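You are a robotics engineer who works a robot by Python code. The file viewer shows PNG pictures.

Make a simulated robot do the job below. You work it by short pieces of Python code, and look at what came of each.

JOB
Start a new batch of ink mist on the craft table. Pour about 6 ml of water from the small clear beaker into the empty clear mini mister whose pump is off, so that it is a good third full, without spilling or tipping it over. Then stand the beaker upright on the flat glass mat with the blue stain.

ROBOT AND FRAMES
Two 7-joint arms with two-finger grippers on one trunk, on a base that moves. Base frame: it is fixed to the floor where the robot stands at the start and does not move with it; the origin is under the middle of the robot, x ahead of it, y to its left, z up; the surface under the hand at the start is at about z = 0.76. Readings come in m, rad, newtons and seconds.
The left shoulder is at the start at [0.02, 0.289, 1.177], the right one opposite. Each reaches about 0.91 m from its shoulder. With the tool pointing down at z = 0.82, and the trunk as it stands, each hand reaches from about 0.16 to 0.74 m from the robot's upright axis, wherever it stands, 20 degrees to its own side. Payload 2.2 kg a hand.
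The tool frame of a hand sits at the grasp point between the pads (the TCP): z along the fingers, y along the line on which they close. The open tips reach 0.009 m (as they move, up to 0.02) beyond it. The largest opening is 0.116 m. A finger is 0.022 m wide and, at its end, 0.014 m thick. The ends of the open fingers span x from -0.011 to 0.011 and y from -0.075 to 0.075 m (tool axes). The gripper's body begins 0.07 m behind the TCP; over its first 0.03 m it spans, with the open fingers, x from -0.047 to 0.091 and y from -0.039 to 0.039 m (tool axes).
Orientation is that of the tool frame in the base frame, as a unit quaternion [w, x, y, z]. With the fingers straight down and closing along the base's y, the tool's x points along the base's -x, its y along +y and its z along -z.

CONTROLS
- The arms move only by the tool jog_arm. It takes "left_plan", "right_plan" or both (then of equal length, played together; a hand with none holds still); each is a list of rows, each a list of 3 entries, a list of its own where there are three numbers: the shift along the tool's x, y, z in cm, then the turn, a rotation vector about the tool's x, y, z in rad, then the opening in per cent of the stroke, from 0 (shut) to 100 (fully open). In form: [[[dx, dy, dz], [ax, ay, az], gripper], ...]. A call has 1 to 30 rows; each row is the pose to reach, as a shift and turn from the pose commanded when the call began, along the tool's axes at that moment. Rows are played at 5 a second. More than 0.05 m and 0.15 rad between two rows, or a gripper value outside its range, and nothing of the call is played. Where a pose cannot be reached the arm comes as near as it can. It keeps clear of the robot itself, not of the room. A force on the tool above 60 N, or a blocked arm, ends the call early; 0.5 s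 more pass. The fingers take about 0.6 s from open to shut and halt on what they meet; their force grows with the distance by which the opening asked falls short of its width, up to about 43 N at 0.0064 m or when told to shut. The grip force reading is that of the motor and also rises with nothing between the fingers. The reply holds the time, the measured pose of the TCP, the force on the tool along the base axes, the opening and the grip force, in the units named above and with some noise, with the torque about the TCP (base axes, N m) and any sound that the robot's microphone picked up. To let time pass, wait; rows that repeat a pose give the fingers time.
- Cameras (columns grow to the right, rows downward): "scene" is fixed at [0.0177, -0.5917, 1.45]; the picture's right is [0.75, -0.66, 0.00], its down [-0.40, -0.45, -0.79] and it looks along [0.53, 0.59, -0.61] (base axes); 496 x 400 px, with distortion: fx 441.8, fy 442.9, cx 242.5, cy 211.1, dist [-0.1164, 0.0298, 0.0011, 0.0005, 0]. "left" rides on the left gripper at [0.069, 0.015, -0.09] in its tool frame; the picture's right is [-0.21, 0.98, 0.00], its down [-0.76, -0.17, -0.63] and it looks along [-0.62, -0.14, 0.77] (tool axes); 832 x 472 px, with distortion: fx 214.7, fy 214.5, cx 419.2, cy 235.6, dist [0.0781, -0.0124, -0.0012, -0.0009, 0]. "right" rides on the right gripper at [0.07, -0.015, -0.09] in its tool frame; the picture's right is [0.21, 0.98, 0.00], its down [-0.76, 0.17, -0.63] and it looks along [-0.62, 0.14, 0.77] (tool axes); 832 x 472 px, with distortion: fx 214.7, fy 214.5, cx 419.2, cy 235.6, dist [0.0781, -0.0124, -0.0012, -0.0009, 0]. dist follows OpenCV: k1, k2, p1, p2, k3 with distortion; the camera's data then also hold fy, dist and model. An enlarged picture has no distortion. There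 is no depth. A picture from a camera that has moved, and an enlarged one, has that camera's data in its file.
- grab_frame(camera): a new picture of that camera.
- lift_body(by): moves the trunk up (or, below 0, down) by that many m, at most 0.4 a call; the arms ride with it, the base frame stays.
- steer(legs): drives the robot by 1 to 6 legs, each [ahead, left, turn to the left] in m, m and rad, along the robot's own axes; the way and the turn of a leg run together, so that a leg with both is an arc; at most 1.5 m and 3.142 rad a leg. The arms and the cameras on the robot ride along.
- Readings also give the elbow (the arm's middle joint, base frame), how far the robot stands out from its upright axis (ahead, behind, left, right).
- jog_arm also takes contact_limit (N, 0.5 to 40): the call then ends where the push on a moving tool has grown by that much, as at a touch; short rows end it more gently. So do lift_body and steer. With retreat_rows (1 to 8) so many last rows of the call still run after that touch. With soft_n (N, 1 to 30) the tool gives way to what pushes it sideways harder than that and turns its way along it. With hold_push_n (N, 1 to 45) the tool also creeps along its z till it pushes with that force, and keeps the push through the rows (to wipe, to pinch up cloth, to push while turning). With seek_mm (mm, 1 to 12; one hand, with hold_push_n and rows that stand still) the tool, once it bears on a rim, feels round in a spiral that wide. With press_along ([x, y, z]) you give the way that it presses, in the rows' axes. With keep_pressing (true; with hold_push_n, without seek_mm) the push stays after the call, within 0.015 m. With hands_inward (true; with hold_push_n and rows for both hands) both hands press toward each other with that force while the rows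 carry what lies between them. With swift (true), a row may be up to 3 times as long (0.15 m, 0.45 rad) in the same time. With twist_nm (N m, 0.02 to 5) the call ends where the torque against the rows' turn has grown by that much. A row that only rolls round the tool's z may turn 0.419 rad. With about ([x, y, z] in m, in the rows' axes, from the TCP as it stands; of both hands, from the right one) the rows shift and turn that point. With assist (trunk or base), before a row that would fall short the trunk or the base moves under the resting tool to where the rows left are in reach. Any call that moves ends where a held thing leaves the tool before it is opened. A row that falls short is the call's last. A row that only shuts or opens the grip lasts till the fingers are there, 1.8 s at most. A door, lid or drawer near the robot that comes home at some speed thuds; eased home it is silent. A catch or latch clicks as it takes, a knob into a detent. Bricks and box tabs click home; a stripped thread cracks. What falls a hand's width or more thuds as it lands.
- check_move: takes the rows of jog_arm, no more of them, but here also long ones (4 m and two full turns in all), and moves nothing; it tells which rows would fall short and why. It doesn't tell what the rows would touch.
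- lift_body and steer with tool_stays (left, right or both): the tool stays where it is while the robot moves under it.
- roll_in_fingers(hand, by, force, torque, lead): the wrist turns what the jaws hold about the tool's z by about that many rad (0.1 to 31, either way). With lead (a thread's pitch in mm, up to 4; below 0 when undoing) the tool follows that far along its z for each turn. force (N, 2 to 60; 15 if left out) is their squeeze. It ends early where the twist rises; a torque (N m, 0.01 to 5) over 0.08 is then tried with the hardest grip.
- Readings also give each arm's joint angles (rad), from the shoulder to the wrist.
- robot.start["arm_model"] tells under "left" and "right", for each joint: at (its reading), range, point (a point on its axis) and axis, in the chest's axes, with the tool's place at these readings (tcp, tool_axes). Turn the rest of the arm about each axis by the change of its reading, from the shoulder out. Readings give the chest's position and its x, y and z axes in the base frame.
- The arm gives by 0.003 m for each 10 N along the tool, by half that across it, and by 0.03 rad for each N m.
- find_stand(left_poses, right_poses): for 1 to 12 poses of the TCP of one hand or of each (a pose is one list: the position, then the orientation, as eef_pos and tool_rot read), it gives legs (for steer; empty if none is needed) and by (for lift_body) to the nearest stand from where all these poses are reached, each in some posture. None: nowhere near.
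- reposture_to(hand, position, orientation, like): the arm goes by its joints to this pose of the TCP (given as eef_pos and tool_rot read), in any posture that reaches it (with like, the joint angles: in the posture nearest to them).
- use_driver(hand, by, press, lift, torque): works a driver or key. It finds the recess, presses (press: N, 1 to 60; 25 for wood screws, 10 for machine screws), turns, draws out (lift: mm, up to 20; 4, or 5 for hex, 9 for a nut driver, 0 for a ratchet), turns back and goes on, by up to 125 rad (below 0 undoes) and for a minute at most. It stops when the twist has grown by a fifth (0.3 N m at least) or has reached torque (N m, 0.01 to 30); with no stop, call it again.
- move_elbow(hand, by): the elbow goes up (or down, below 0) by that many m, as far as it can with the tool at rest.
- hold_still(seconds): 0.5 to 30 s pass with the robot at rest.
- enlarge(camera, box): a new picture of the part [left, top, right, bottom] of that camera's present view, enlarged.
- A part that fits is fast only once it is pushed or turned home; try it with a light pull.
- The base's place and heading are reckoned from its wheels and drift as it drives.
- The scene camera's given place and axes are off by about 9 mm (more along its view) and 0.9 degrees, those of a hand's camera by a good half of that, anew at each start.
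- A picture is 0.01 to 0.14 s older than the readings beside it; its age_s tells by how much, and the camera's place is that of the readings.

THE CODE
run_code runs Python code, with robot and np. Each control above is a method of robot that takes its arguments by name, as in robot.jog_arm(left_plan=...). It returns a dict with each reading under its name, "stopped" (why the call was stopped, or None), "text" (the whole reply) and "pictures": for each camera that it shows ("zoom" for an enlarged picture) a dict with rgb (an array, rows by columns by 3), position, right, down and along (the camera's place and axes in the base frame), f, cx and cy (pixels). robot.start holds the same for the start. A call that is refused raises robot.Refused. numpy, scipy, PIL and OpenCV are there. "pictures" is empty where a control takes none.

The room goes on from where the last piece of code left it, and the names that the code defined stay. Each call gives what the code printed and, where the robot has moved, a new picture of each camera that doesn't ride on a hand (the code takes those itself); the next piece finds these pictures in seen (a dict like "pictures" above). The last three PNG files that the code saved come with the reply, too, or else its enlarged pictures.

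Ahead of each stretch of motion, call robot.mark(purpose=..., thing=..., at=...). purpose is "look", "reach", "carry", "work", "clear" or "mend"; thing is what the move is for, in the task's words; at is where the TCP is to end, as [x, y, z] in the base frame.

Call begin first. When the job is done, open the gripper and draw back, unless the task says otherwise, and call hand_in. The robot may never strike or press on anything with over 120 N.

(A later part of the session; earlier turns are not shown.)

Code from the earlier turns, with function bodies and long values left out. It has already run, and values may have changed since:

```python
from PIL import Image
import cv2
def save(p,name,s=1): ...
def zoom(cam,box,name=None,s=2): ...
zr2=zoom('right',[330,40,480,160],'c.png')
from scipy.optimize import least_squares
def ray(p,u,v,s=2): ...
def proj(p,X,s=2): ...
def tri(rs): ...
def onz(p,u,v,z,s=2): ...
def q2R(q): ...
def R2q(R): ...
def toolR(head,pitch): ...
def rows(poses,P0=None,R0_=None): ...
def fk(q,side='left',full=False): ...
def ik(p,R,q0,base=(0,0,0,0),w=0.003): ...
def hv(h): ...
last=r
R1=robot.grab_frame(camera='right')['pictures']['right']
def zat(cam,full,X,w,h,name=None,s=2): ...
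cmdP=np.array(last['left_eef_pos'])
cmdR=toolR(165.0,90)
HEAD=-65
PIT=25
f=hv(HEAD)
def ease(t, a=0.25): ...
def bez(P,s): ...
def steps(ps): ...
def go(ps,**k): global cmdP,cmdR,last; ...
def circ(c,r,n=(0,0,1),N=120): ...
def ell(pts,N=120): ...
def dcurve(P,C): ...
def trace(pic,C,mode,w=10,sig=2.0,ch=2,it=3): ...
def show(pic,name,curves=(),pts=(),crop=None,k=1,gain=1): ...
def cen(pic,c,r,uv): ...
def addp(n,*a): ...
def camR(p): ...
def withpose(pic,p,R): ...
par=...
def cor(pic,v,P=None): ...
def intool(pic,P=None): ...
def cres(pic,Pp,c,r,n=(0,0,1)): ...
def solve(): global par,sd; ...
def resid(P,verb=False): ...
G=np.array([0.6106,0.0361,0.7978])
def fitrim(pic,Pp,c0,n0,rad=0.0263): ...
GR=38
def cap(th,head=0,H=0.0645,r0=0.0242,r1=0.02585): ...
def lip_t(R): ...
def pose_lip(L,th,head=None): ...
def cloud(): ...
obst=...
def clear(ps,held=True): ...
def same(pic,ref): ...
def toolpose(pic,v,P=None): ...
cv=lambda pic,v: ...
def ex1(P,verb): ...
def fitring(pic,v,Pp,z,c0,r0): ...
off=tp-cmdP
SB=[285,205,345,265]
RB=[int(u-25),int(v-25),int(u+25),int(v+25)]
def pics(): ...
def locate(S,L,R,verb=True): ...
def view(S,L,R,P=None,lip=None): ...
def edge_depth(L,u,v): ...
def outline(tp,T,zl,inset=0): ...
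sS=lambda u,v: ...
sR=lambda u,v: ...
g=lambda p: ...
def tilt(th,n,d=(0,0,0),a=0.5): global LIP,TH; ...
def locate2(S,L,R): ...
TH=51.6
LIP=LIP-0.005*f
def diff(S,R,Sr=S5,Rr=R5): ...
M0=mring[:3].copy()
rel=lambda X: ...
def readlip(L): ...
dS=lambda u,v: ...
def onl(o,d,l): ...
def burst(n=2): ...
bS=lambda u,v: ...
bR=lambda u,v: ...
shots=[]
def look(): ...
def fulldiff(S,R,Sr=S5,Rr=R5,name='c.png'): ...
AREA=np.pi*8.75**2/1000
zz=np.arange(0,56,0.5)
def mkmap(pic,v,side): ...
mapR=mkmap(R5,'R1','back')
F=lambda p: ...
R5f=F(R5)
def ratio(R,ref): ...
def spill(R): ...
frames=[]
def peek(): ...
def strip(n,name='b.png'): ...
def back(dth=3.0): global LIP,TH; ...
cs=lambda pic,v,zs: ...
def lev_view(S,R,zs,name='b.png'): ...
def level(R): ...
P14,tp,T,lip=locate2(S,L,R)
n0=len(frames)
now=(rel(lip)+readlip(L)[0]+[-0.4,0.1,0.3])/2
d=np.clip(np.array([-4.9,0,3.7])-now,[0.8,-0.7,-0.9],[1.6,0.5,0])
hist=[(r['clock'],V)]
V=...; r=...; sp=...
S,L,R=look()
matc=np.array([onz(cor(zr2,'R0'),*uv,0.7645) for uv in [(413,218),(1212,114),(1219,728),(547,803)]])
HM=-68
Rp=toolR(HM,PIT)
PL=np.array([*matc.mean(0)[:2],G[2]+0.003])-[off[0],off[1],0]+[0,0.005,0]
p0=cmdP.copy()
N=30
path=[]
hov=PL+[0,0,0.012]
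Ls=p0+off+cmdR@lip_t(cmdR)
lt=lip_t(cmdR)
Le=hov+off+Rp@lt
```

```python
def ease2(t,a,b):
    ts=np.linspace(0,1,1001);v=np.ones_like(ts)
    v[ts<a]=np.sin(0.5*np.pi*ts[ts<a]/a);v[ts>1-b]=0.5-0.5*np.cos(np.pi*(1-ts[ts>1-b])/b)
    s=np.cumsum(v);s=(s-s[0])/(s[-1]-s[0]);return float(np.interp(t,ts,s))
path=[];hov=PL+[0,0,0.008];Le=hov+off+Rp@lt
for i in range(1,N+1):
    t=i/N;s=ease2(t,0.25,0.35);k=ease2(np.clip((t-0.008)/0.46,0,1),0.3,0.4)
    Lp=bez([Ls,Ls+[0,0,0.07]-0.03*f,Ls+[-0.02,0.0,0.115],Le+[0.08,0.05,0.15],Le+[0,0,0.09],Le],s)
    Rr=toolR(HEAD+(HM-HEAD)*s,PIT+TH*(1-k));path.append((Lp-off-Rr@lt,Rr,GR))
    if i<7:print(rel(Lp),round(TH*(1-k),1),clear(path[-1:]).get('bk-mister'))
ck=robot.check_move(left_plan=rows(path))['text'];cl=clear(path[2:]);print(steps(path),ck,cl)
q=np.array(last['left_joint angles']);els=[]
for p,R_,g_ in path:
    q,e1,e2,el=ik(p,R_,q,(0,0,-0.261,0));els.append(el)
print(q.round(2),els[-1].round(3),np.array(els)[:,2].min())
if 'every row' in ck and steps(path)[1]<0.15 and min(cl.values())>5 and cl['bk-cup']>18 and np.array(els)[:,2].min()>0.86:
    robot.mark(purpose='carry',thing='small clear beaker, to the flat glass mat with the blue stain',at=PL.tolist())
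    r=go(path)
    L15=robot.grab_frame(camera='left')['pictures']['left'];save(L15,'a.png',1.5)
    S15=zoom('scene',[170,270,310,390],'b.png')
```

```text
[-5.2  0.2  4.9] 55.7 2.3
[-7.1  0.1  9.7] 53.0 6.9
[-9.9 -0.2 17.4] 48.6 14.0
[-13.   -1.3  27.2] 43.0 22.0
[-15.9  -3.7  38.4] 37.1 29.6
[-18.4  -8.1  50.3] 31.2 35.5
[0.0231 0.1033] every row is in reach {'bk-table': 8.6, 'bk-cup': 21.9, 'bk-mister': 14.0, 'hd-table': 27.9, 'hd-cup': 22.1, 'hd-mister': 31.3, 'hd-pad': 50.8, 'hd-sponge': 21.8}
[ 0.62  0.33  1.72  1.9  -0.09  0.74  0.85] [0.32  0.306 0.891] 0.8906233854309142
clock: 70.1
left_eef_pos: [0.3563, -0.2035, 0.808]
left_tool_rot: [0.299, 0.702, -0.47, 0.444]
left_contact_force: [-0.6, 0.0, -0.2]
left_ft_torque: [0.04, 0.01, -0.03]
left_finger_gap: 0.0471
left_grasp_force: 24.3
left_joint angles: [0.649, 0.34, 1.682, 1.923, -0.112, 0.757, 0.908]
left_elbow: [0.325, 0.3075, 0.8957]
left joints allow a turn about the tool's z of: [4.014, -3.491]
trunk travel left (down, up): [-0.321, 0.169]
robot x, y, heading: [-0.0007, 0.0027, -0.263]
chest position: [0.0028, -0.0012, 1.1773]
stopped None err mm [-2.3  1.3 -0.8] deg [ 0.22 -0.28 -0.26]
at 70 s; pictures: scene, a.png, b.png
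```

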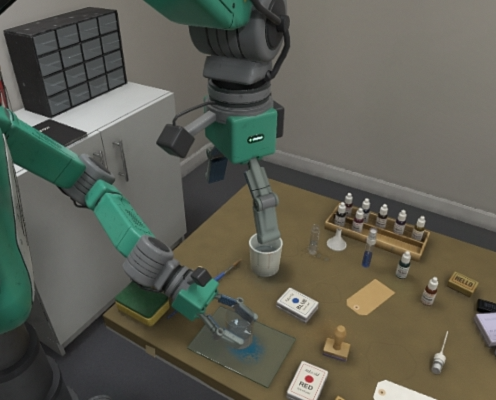

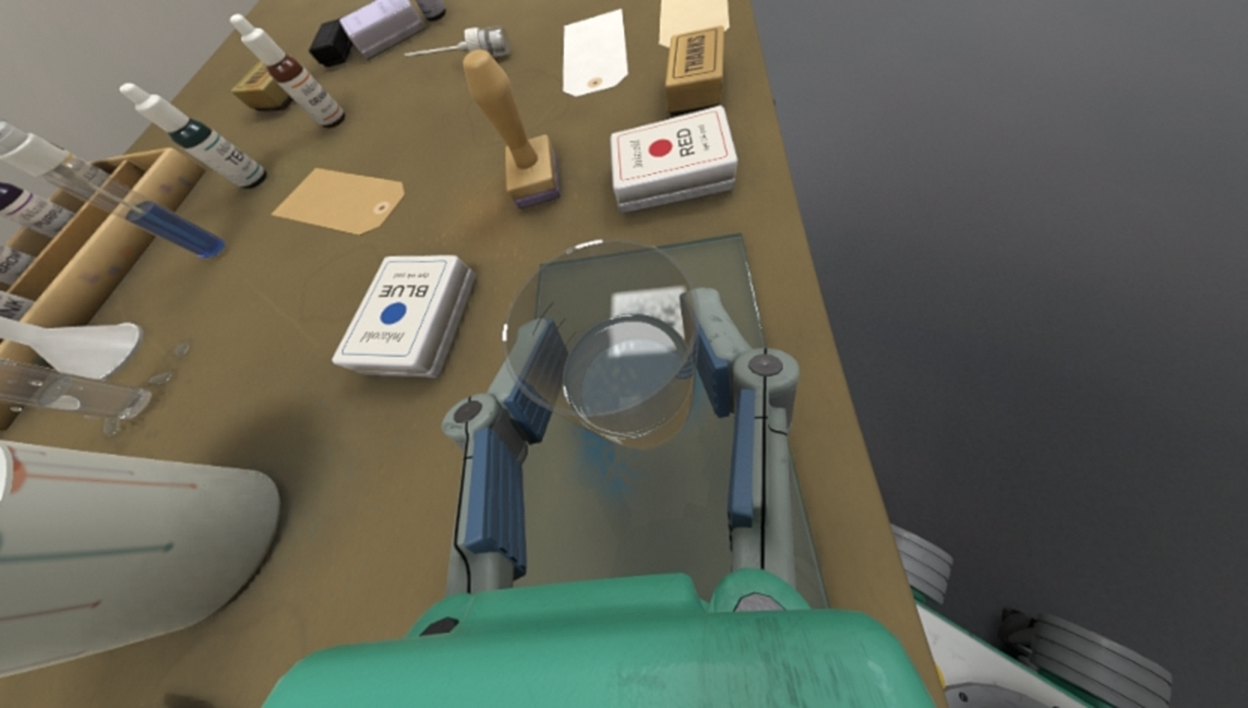

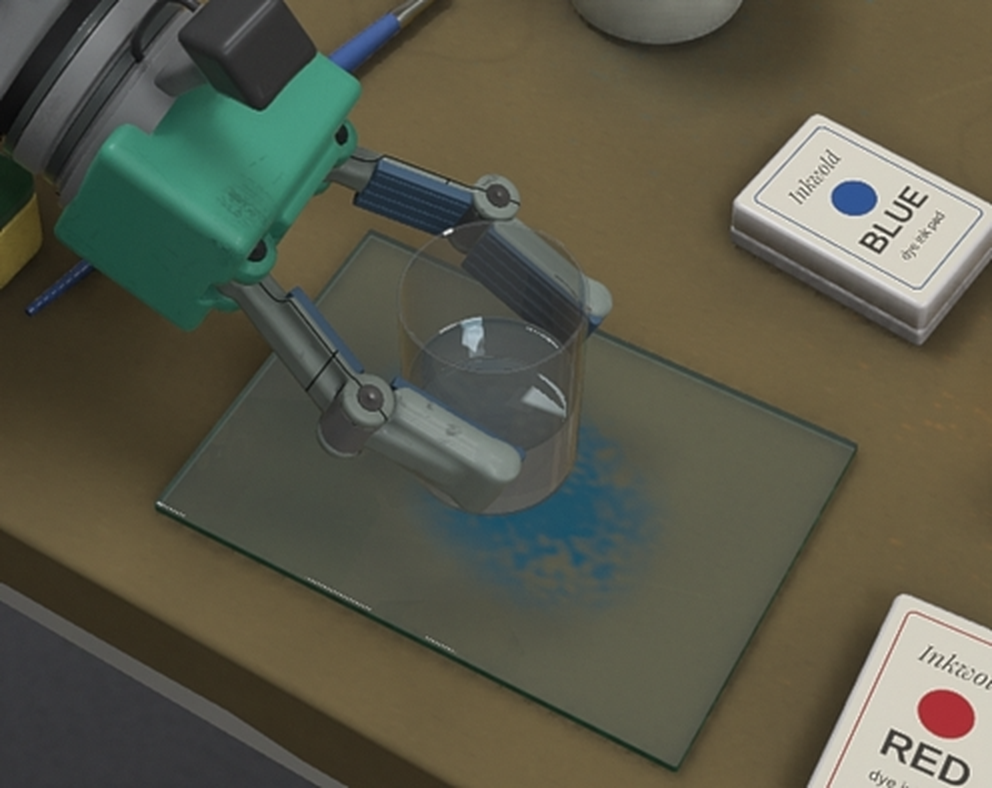

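```python
p0=cmdP.copy()
r=go([(p0-[0,0,d/1000],Rp,GR) for d in (1.6,3.2,4.6,5.6,6.5,7.3,8.1,8.8,9.4)],contact_limit=3)
```

```text
clock: 72.4
left_eef_pos: [0.3575, -0.2031, 0.803]
left_tool_rot: [0.299, 0.702, -0.47, 0.444]
left_contact_force: [0.6, -0.2, 0.1]
left_ft_torque: [-0.04, 0.01, 0.01]
left_finger_gap: 0.0471
left_grasp_force: 24.5
left_joint angles: [0.641, 0.34, 1.681, 1.909, -0.124, 0.744, 0.911]
left_elbow: [0.3255, 0.3043, 0.8958]
left joints allow a turn about the tool's z of: [4.014, -3.491]
trunk travel left (down, up): [-0.321, 0.169]
robot x, y, heading: [-0.0007, 0.0027, -0.263]
chest position: [0.0027, -0.0011, 1.1773]
stopped in row 9 (left hand): the force on the tool changed by as much as was asked; the commanded pose now lies on the row's line, as far along as the tool got
stopped stopped in row 9 (left hand): the force on the tool changed by as much as was asked; the commanded pose now lies on the row's line, as far along as the tool got err mm [0. 0. 0.] deg [0. 0. 0.]
at 72 s; pictures: scene
```

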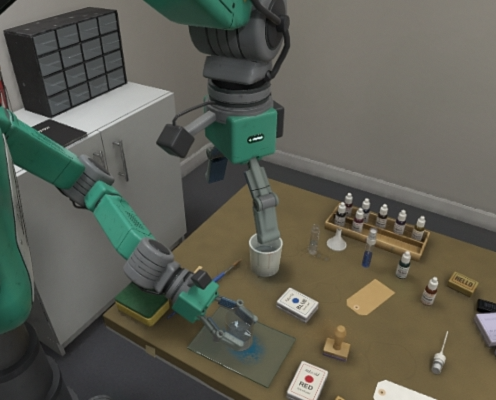

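```python
p0=cmdP.copy();Rc=cmdR.copy();fm=hv(HM);pe=p0-0.08*fm+[0.02,0,0.14]
path=[(p0-[0,0,0.0004],Rc,41),(p0-[0,0,0.0005],Rc,47),(p0-[0,0,0.0005],Rc,75)]
for i in range(1,11):
    s=ease(i/10,0.45);path.append((bez([p0,p0-0.04*fm+[0,0,0.045],pe],s),Rc,min(90,75+5*i)))
ck=robot.check_move(left_plan=rows(path))['text'];print(ck,steps(path))
if 'every row' in ck:
    robot.mark(purpose='clear',thing='small clear beaker',at=pe.tolist())
    r=go(path)
    S16=zoom('scene',[170,270,310,390],'a.png')
    Sf=zoom('scene',SB);Rf=same(zoom('right',RB),R1);print(level(Rf)[0]);lev_view(Sf,Rf,[25.5])
    Rw=zoom('right',[380,200,520,315],'c.png')
```

```text
every row is in reach [0.0301 0.    ]
clock: 76.1
left_eef_pos: [0.3468, -0.1271, 0.942]
left_tool_rot: [0.3, 0.701, -0.469, 0.445]
left_contact_force: [0.5, 0.2, 0.5]
left_ft_torque: [-0.01, 0.0, 0.0]
left_finger_gap: 0.1033
left_grasp_force: 0.0
left_joint angles: [0.817, 0.527, 1.749, 2.363, 0.126, 1.031, 0.887]
left_elbow: [0.3699, 0.3618, 0.956]
left joints allow a turn about the tool's z of: [4.538, -3.316]
trunk travel left (down, up): [-0.321, 0.169]
robot x, y, heading: [-0.0007, 0.0026, -0.263]
chest position: [0.0036, -0.0018, 1.1773]
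stopped None err mm [-0.7  1.8 -1. ] deg [-0.01  0.22 -0.04]
54.7
at 76 s; pictures: scene, a.png, b.png, c.png
```

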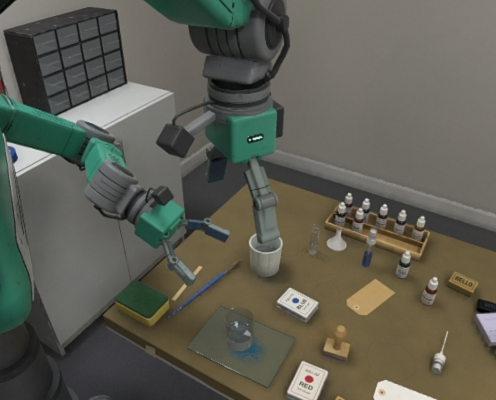

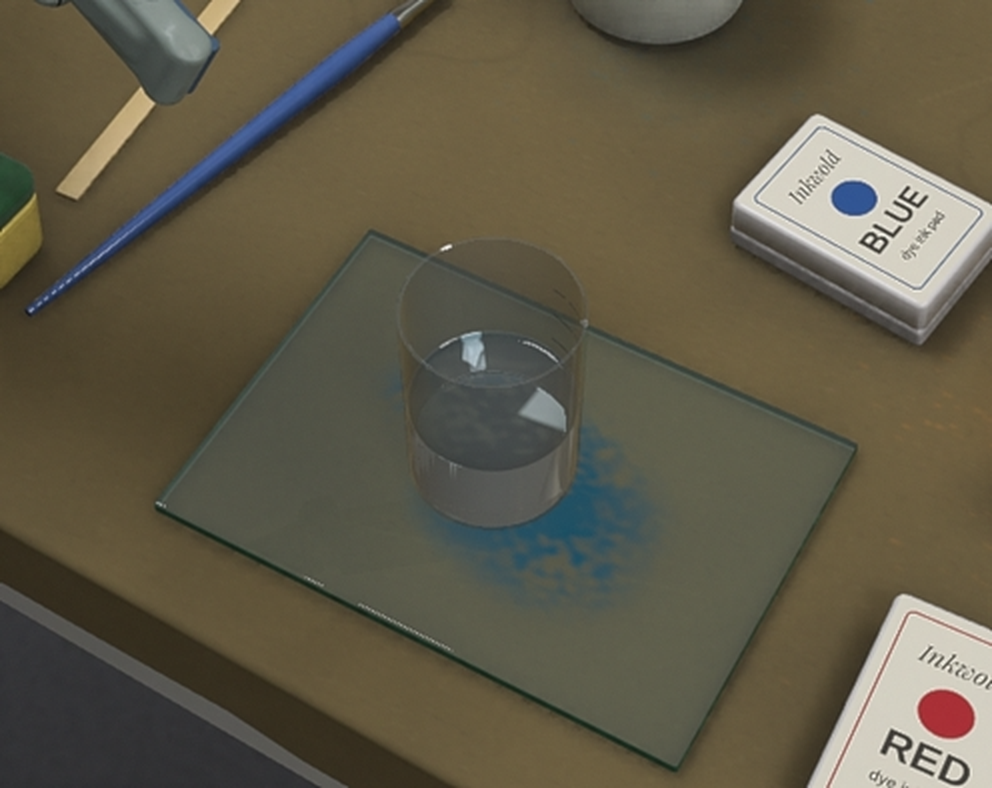

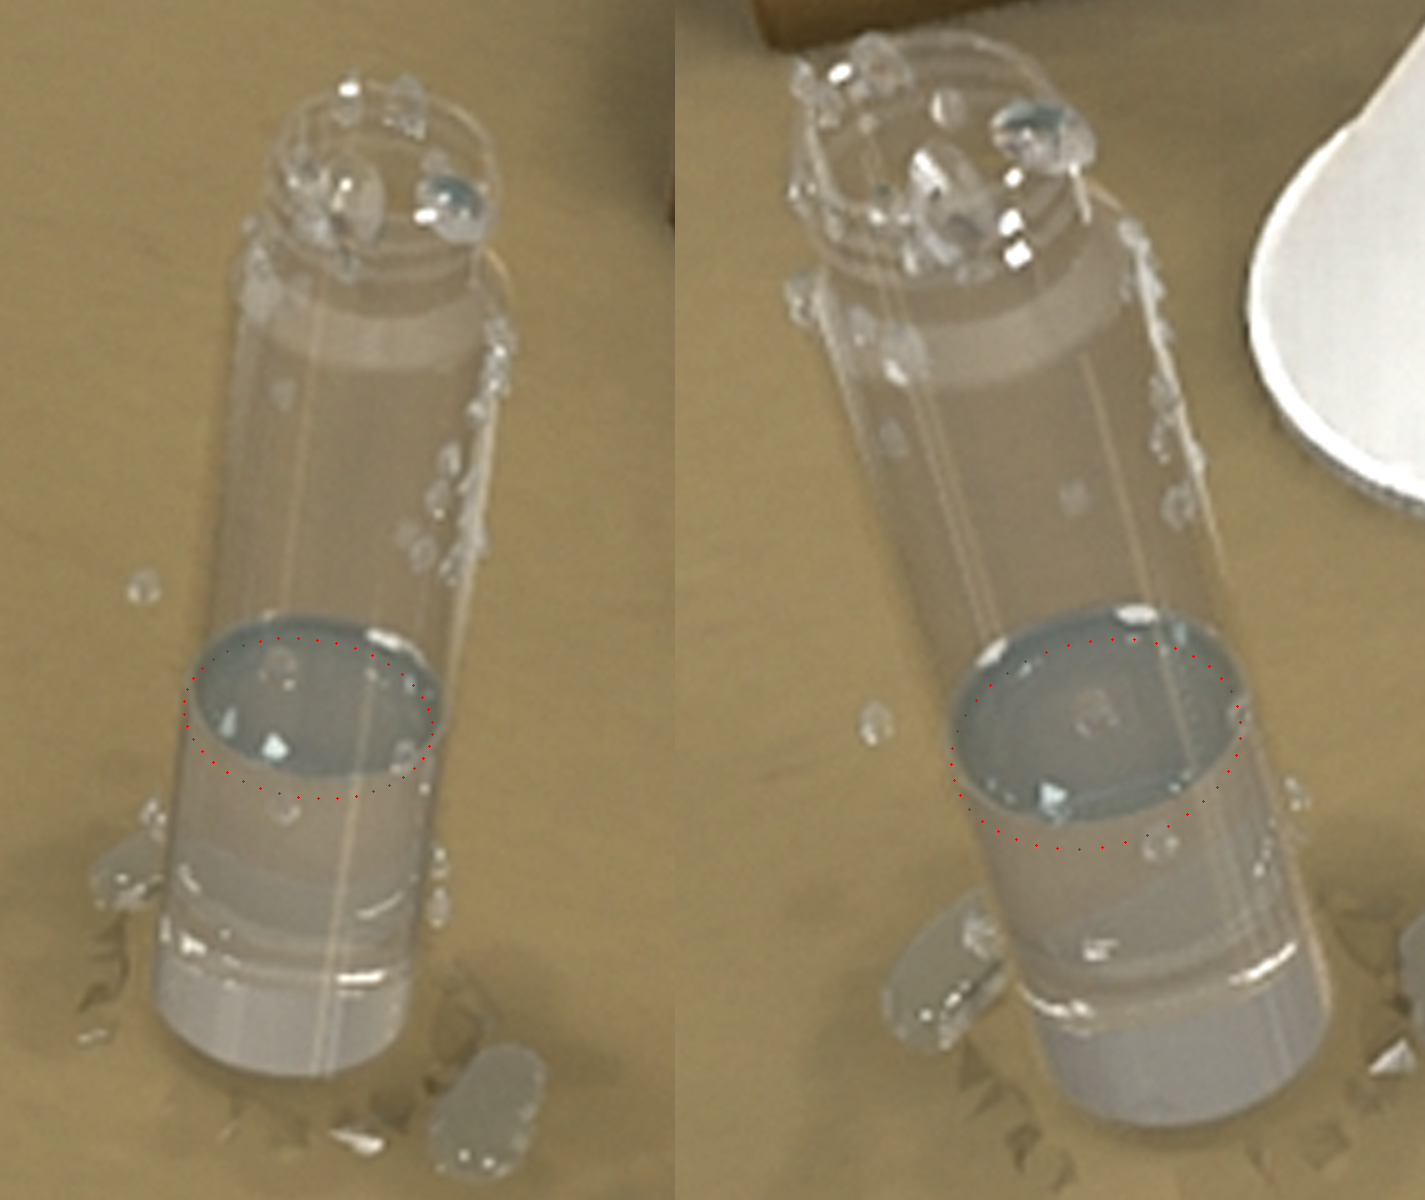

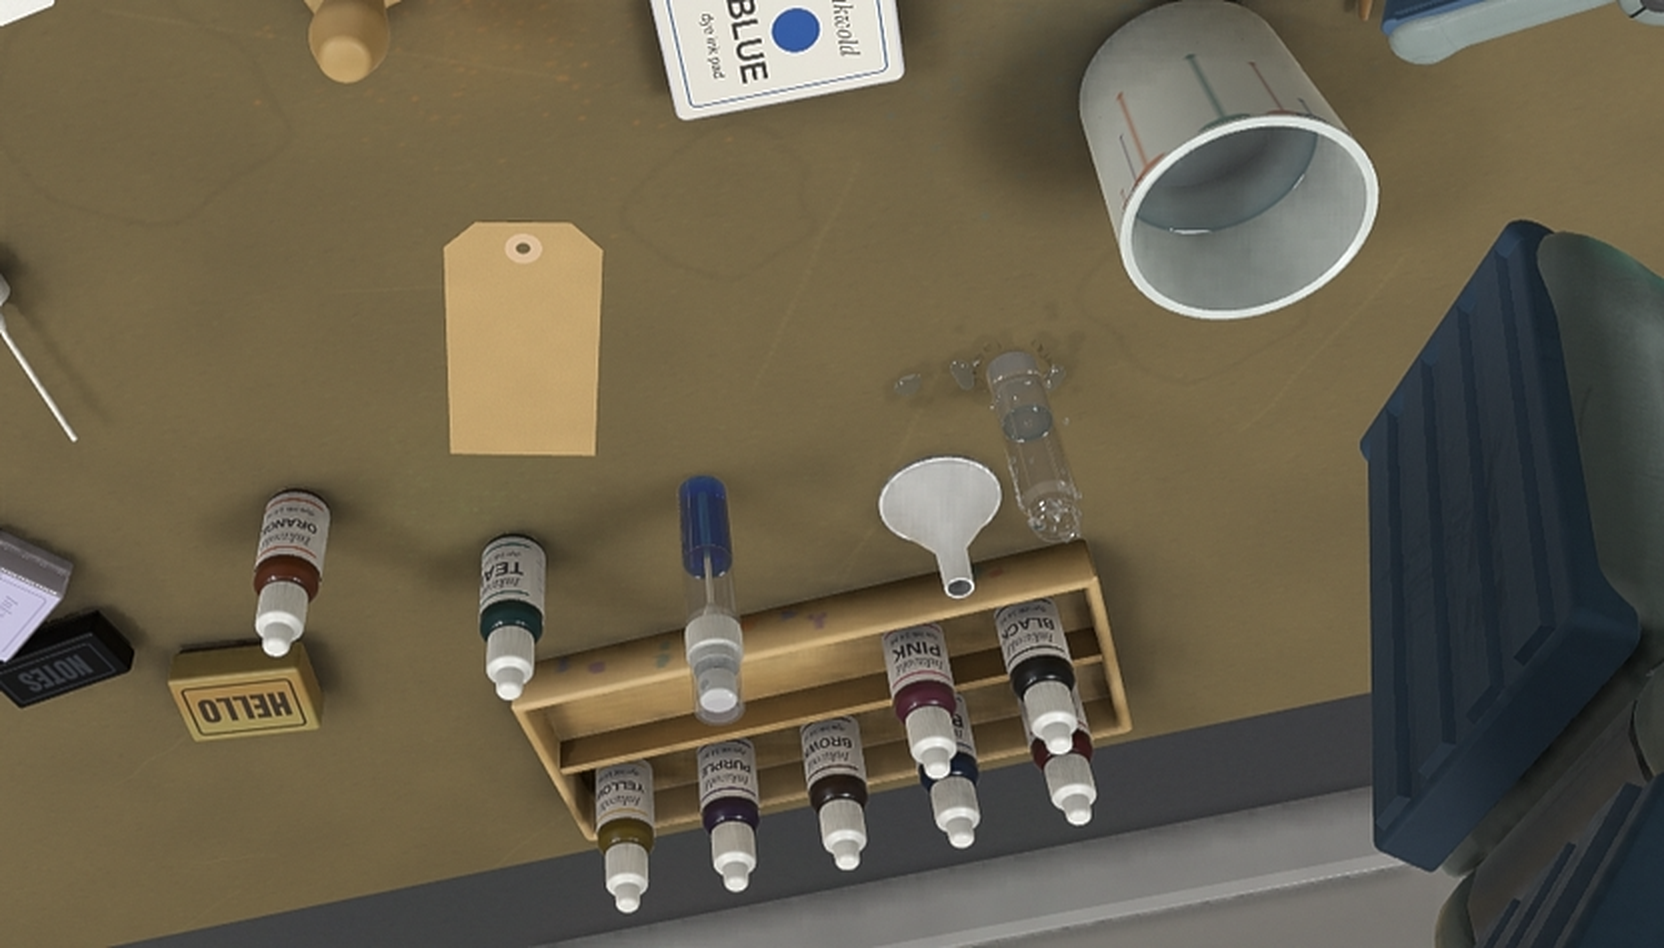

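```python
Sb=zoom('scene',[210,298,270,358]);Rb=zat('right',R1,[0.357,-0.203,0.80],60,60)
c0=onz(cor(S16,'S'),492,312,0.832);print(c0)
ob=[]
for pic,v in ((Sb,'S'),(Rb,'R1')):
    cam=cor(pic,v)
    Pr=trace(pic,proj(cam,circ(c0,0.0263)),'ridge',16,2.0)
    s=least_squares(lambda x:cres(cam,Pr,[x[0],x[1],0.832],x[2]),[c0[0],c0[1],0.0263],x_scale=0.001,loss='soft_l1');x=s.x
    Pw=trace(pic,proj(cam,circ([x[0],x[1],0.832-0.0385],0.0248)),'abs',8,1.5,ch=0)
    w=least_squares(lambda y:cres(cam,Pw,[x[0],x[1],y[0]],y[1]),[0.794,0.0248],x_scale=0.001,loss='soft_l1')
    dz=(0.832-w.x[0])-(par['brim'][2]-par['bwat'][0]);print(v,x,w.x,'drop mm %.2f'%(dz*1000),'ml %.1f'%(dz*np.pi*0.02485**2*1e6),np.sqrt((w.fun**2).mean()))
    show(pic,'a.png' if v=='S' else 'b.png',[Pr,Pw,proj(cam,circ([x[0],x[1],w.x[0]],w.x[1]))],gain=1.3)
```

```text
[ 0.3558 -0.2036  0.832 ]
S [ 0.3562 -0.2033  0.0263] [0.793  0.0243] drop mm 4.25 ml 8.2 0.5034695627556044
R1 [ 0.356  -0.202   0.0263] [0.7938 0.0245] drop mm 3.44 ml 6.7 2.066347586588813
at 76 s; pictures: a.png, b.png
```

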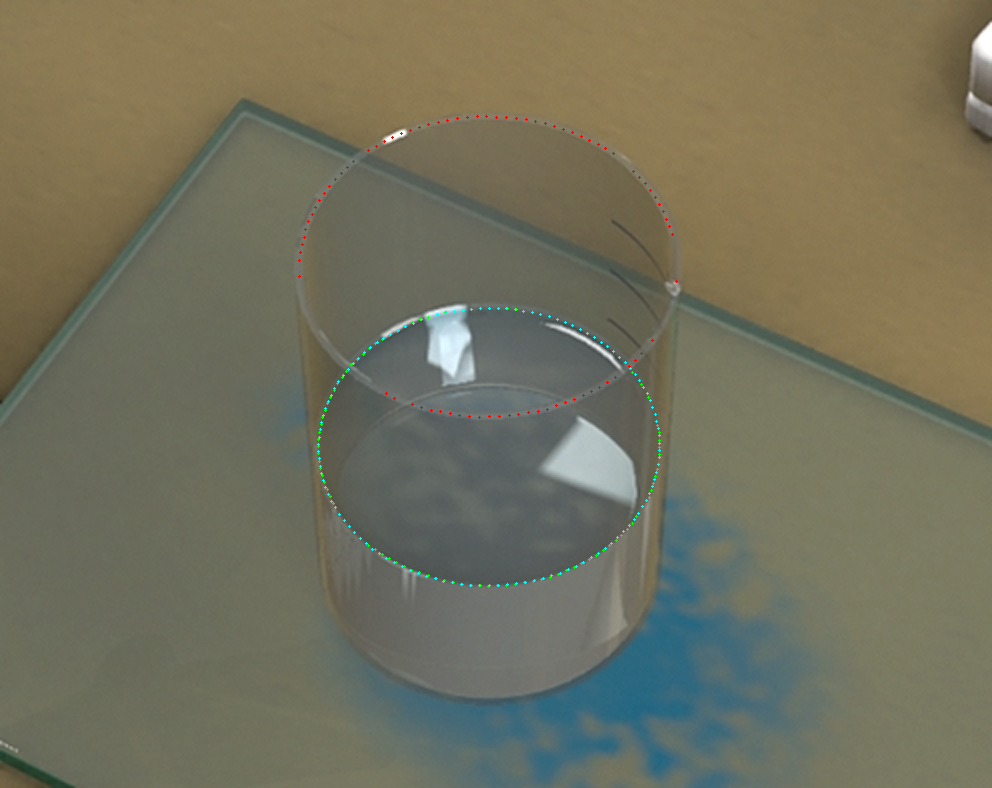

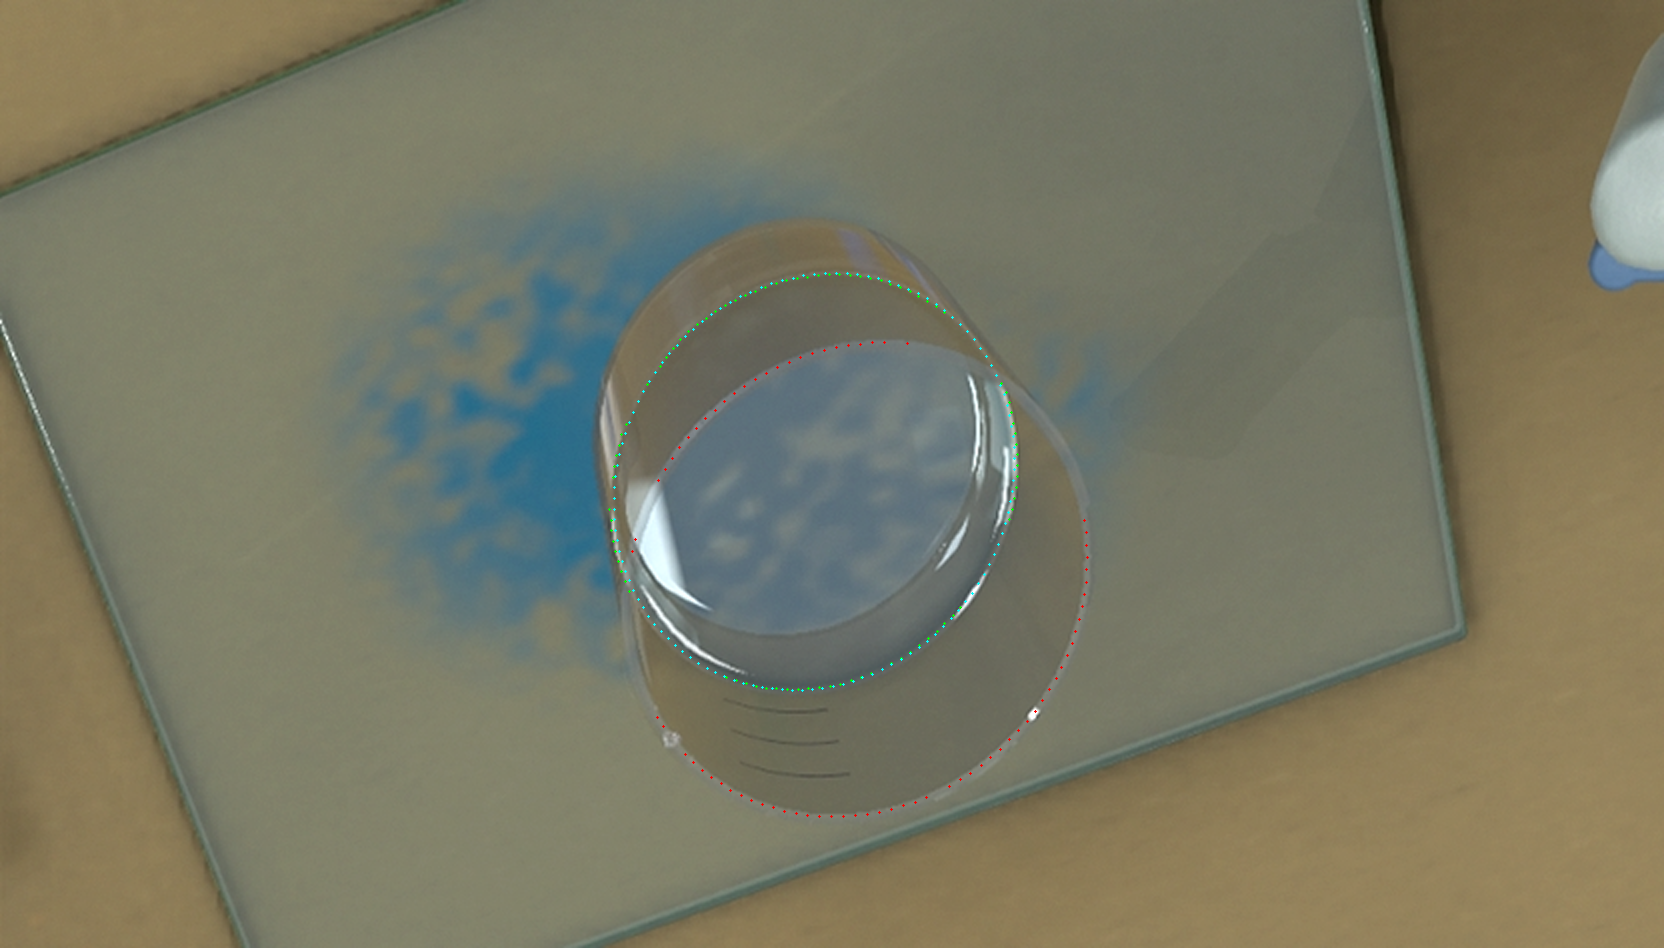

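Request:
hand_in()

```text
Handed in.
```

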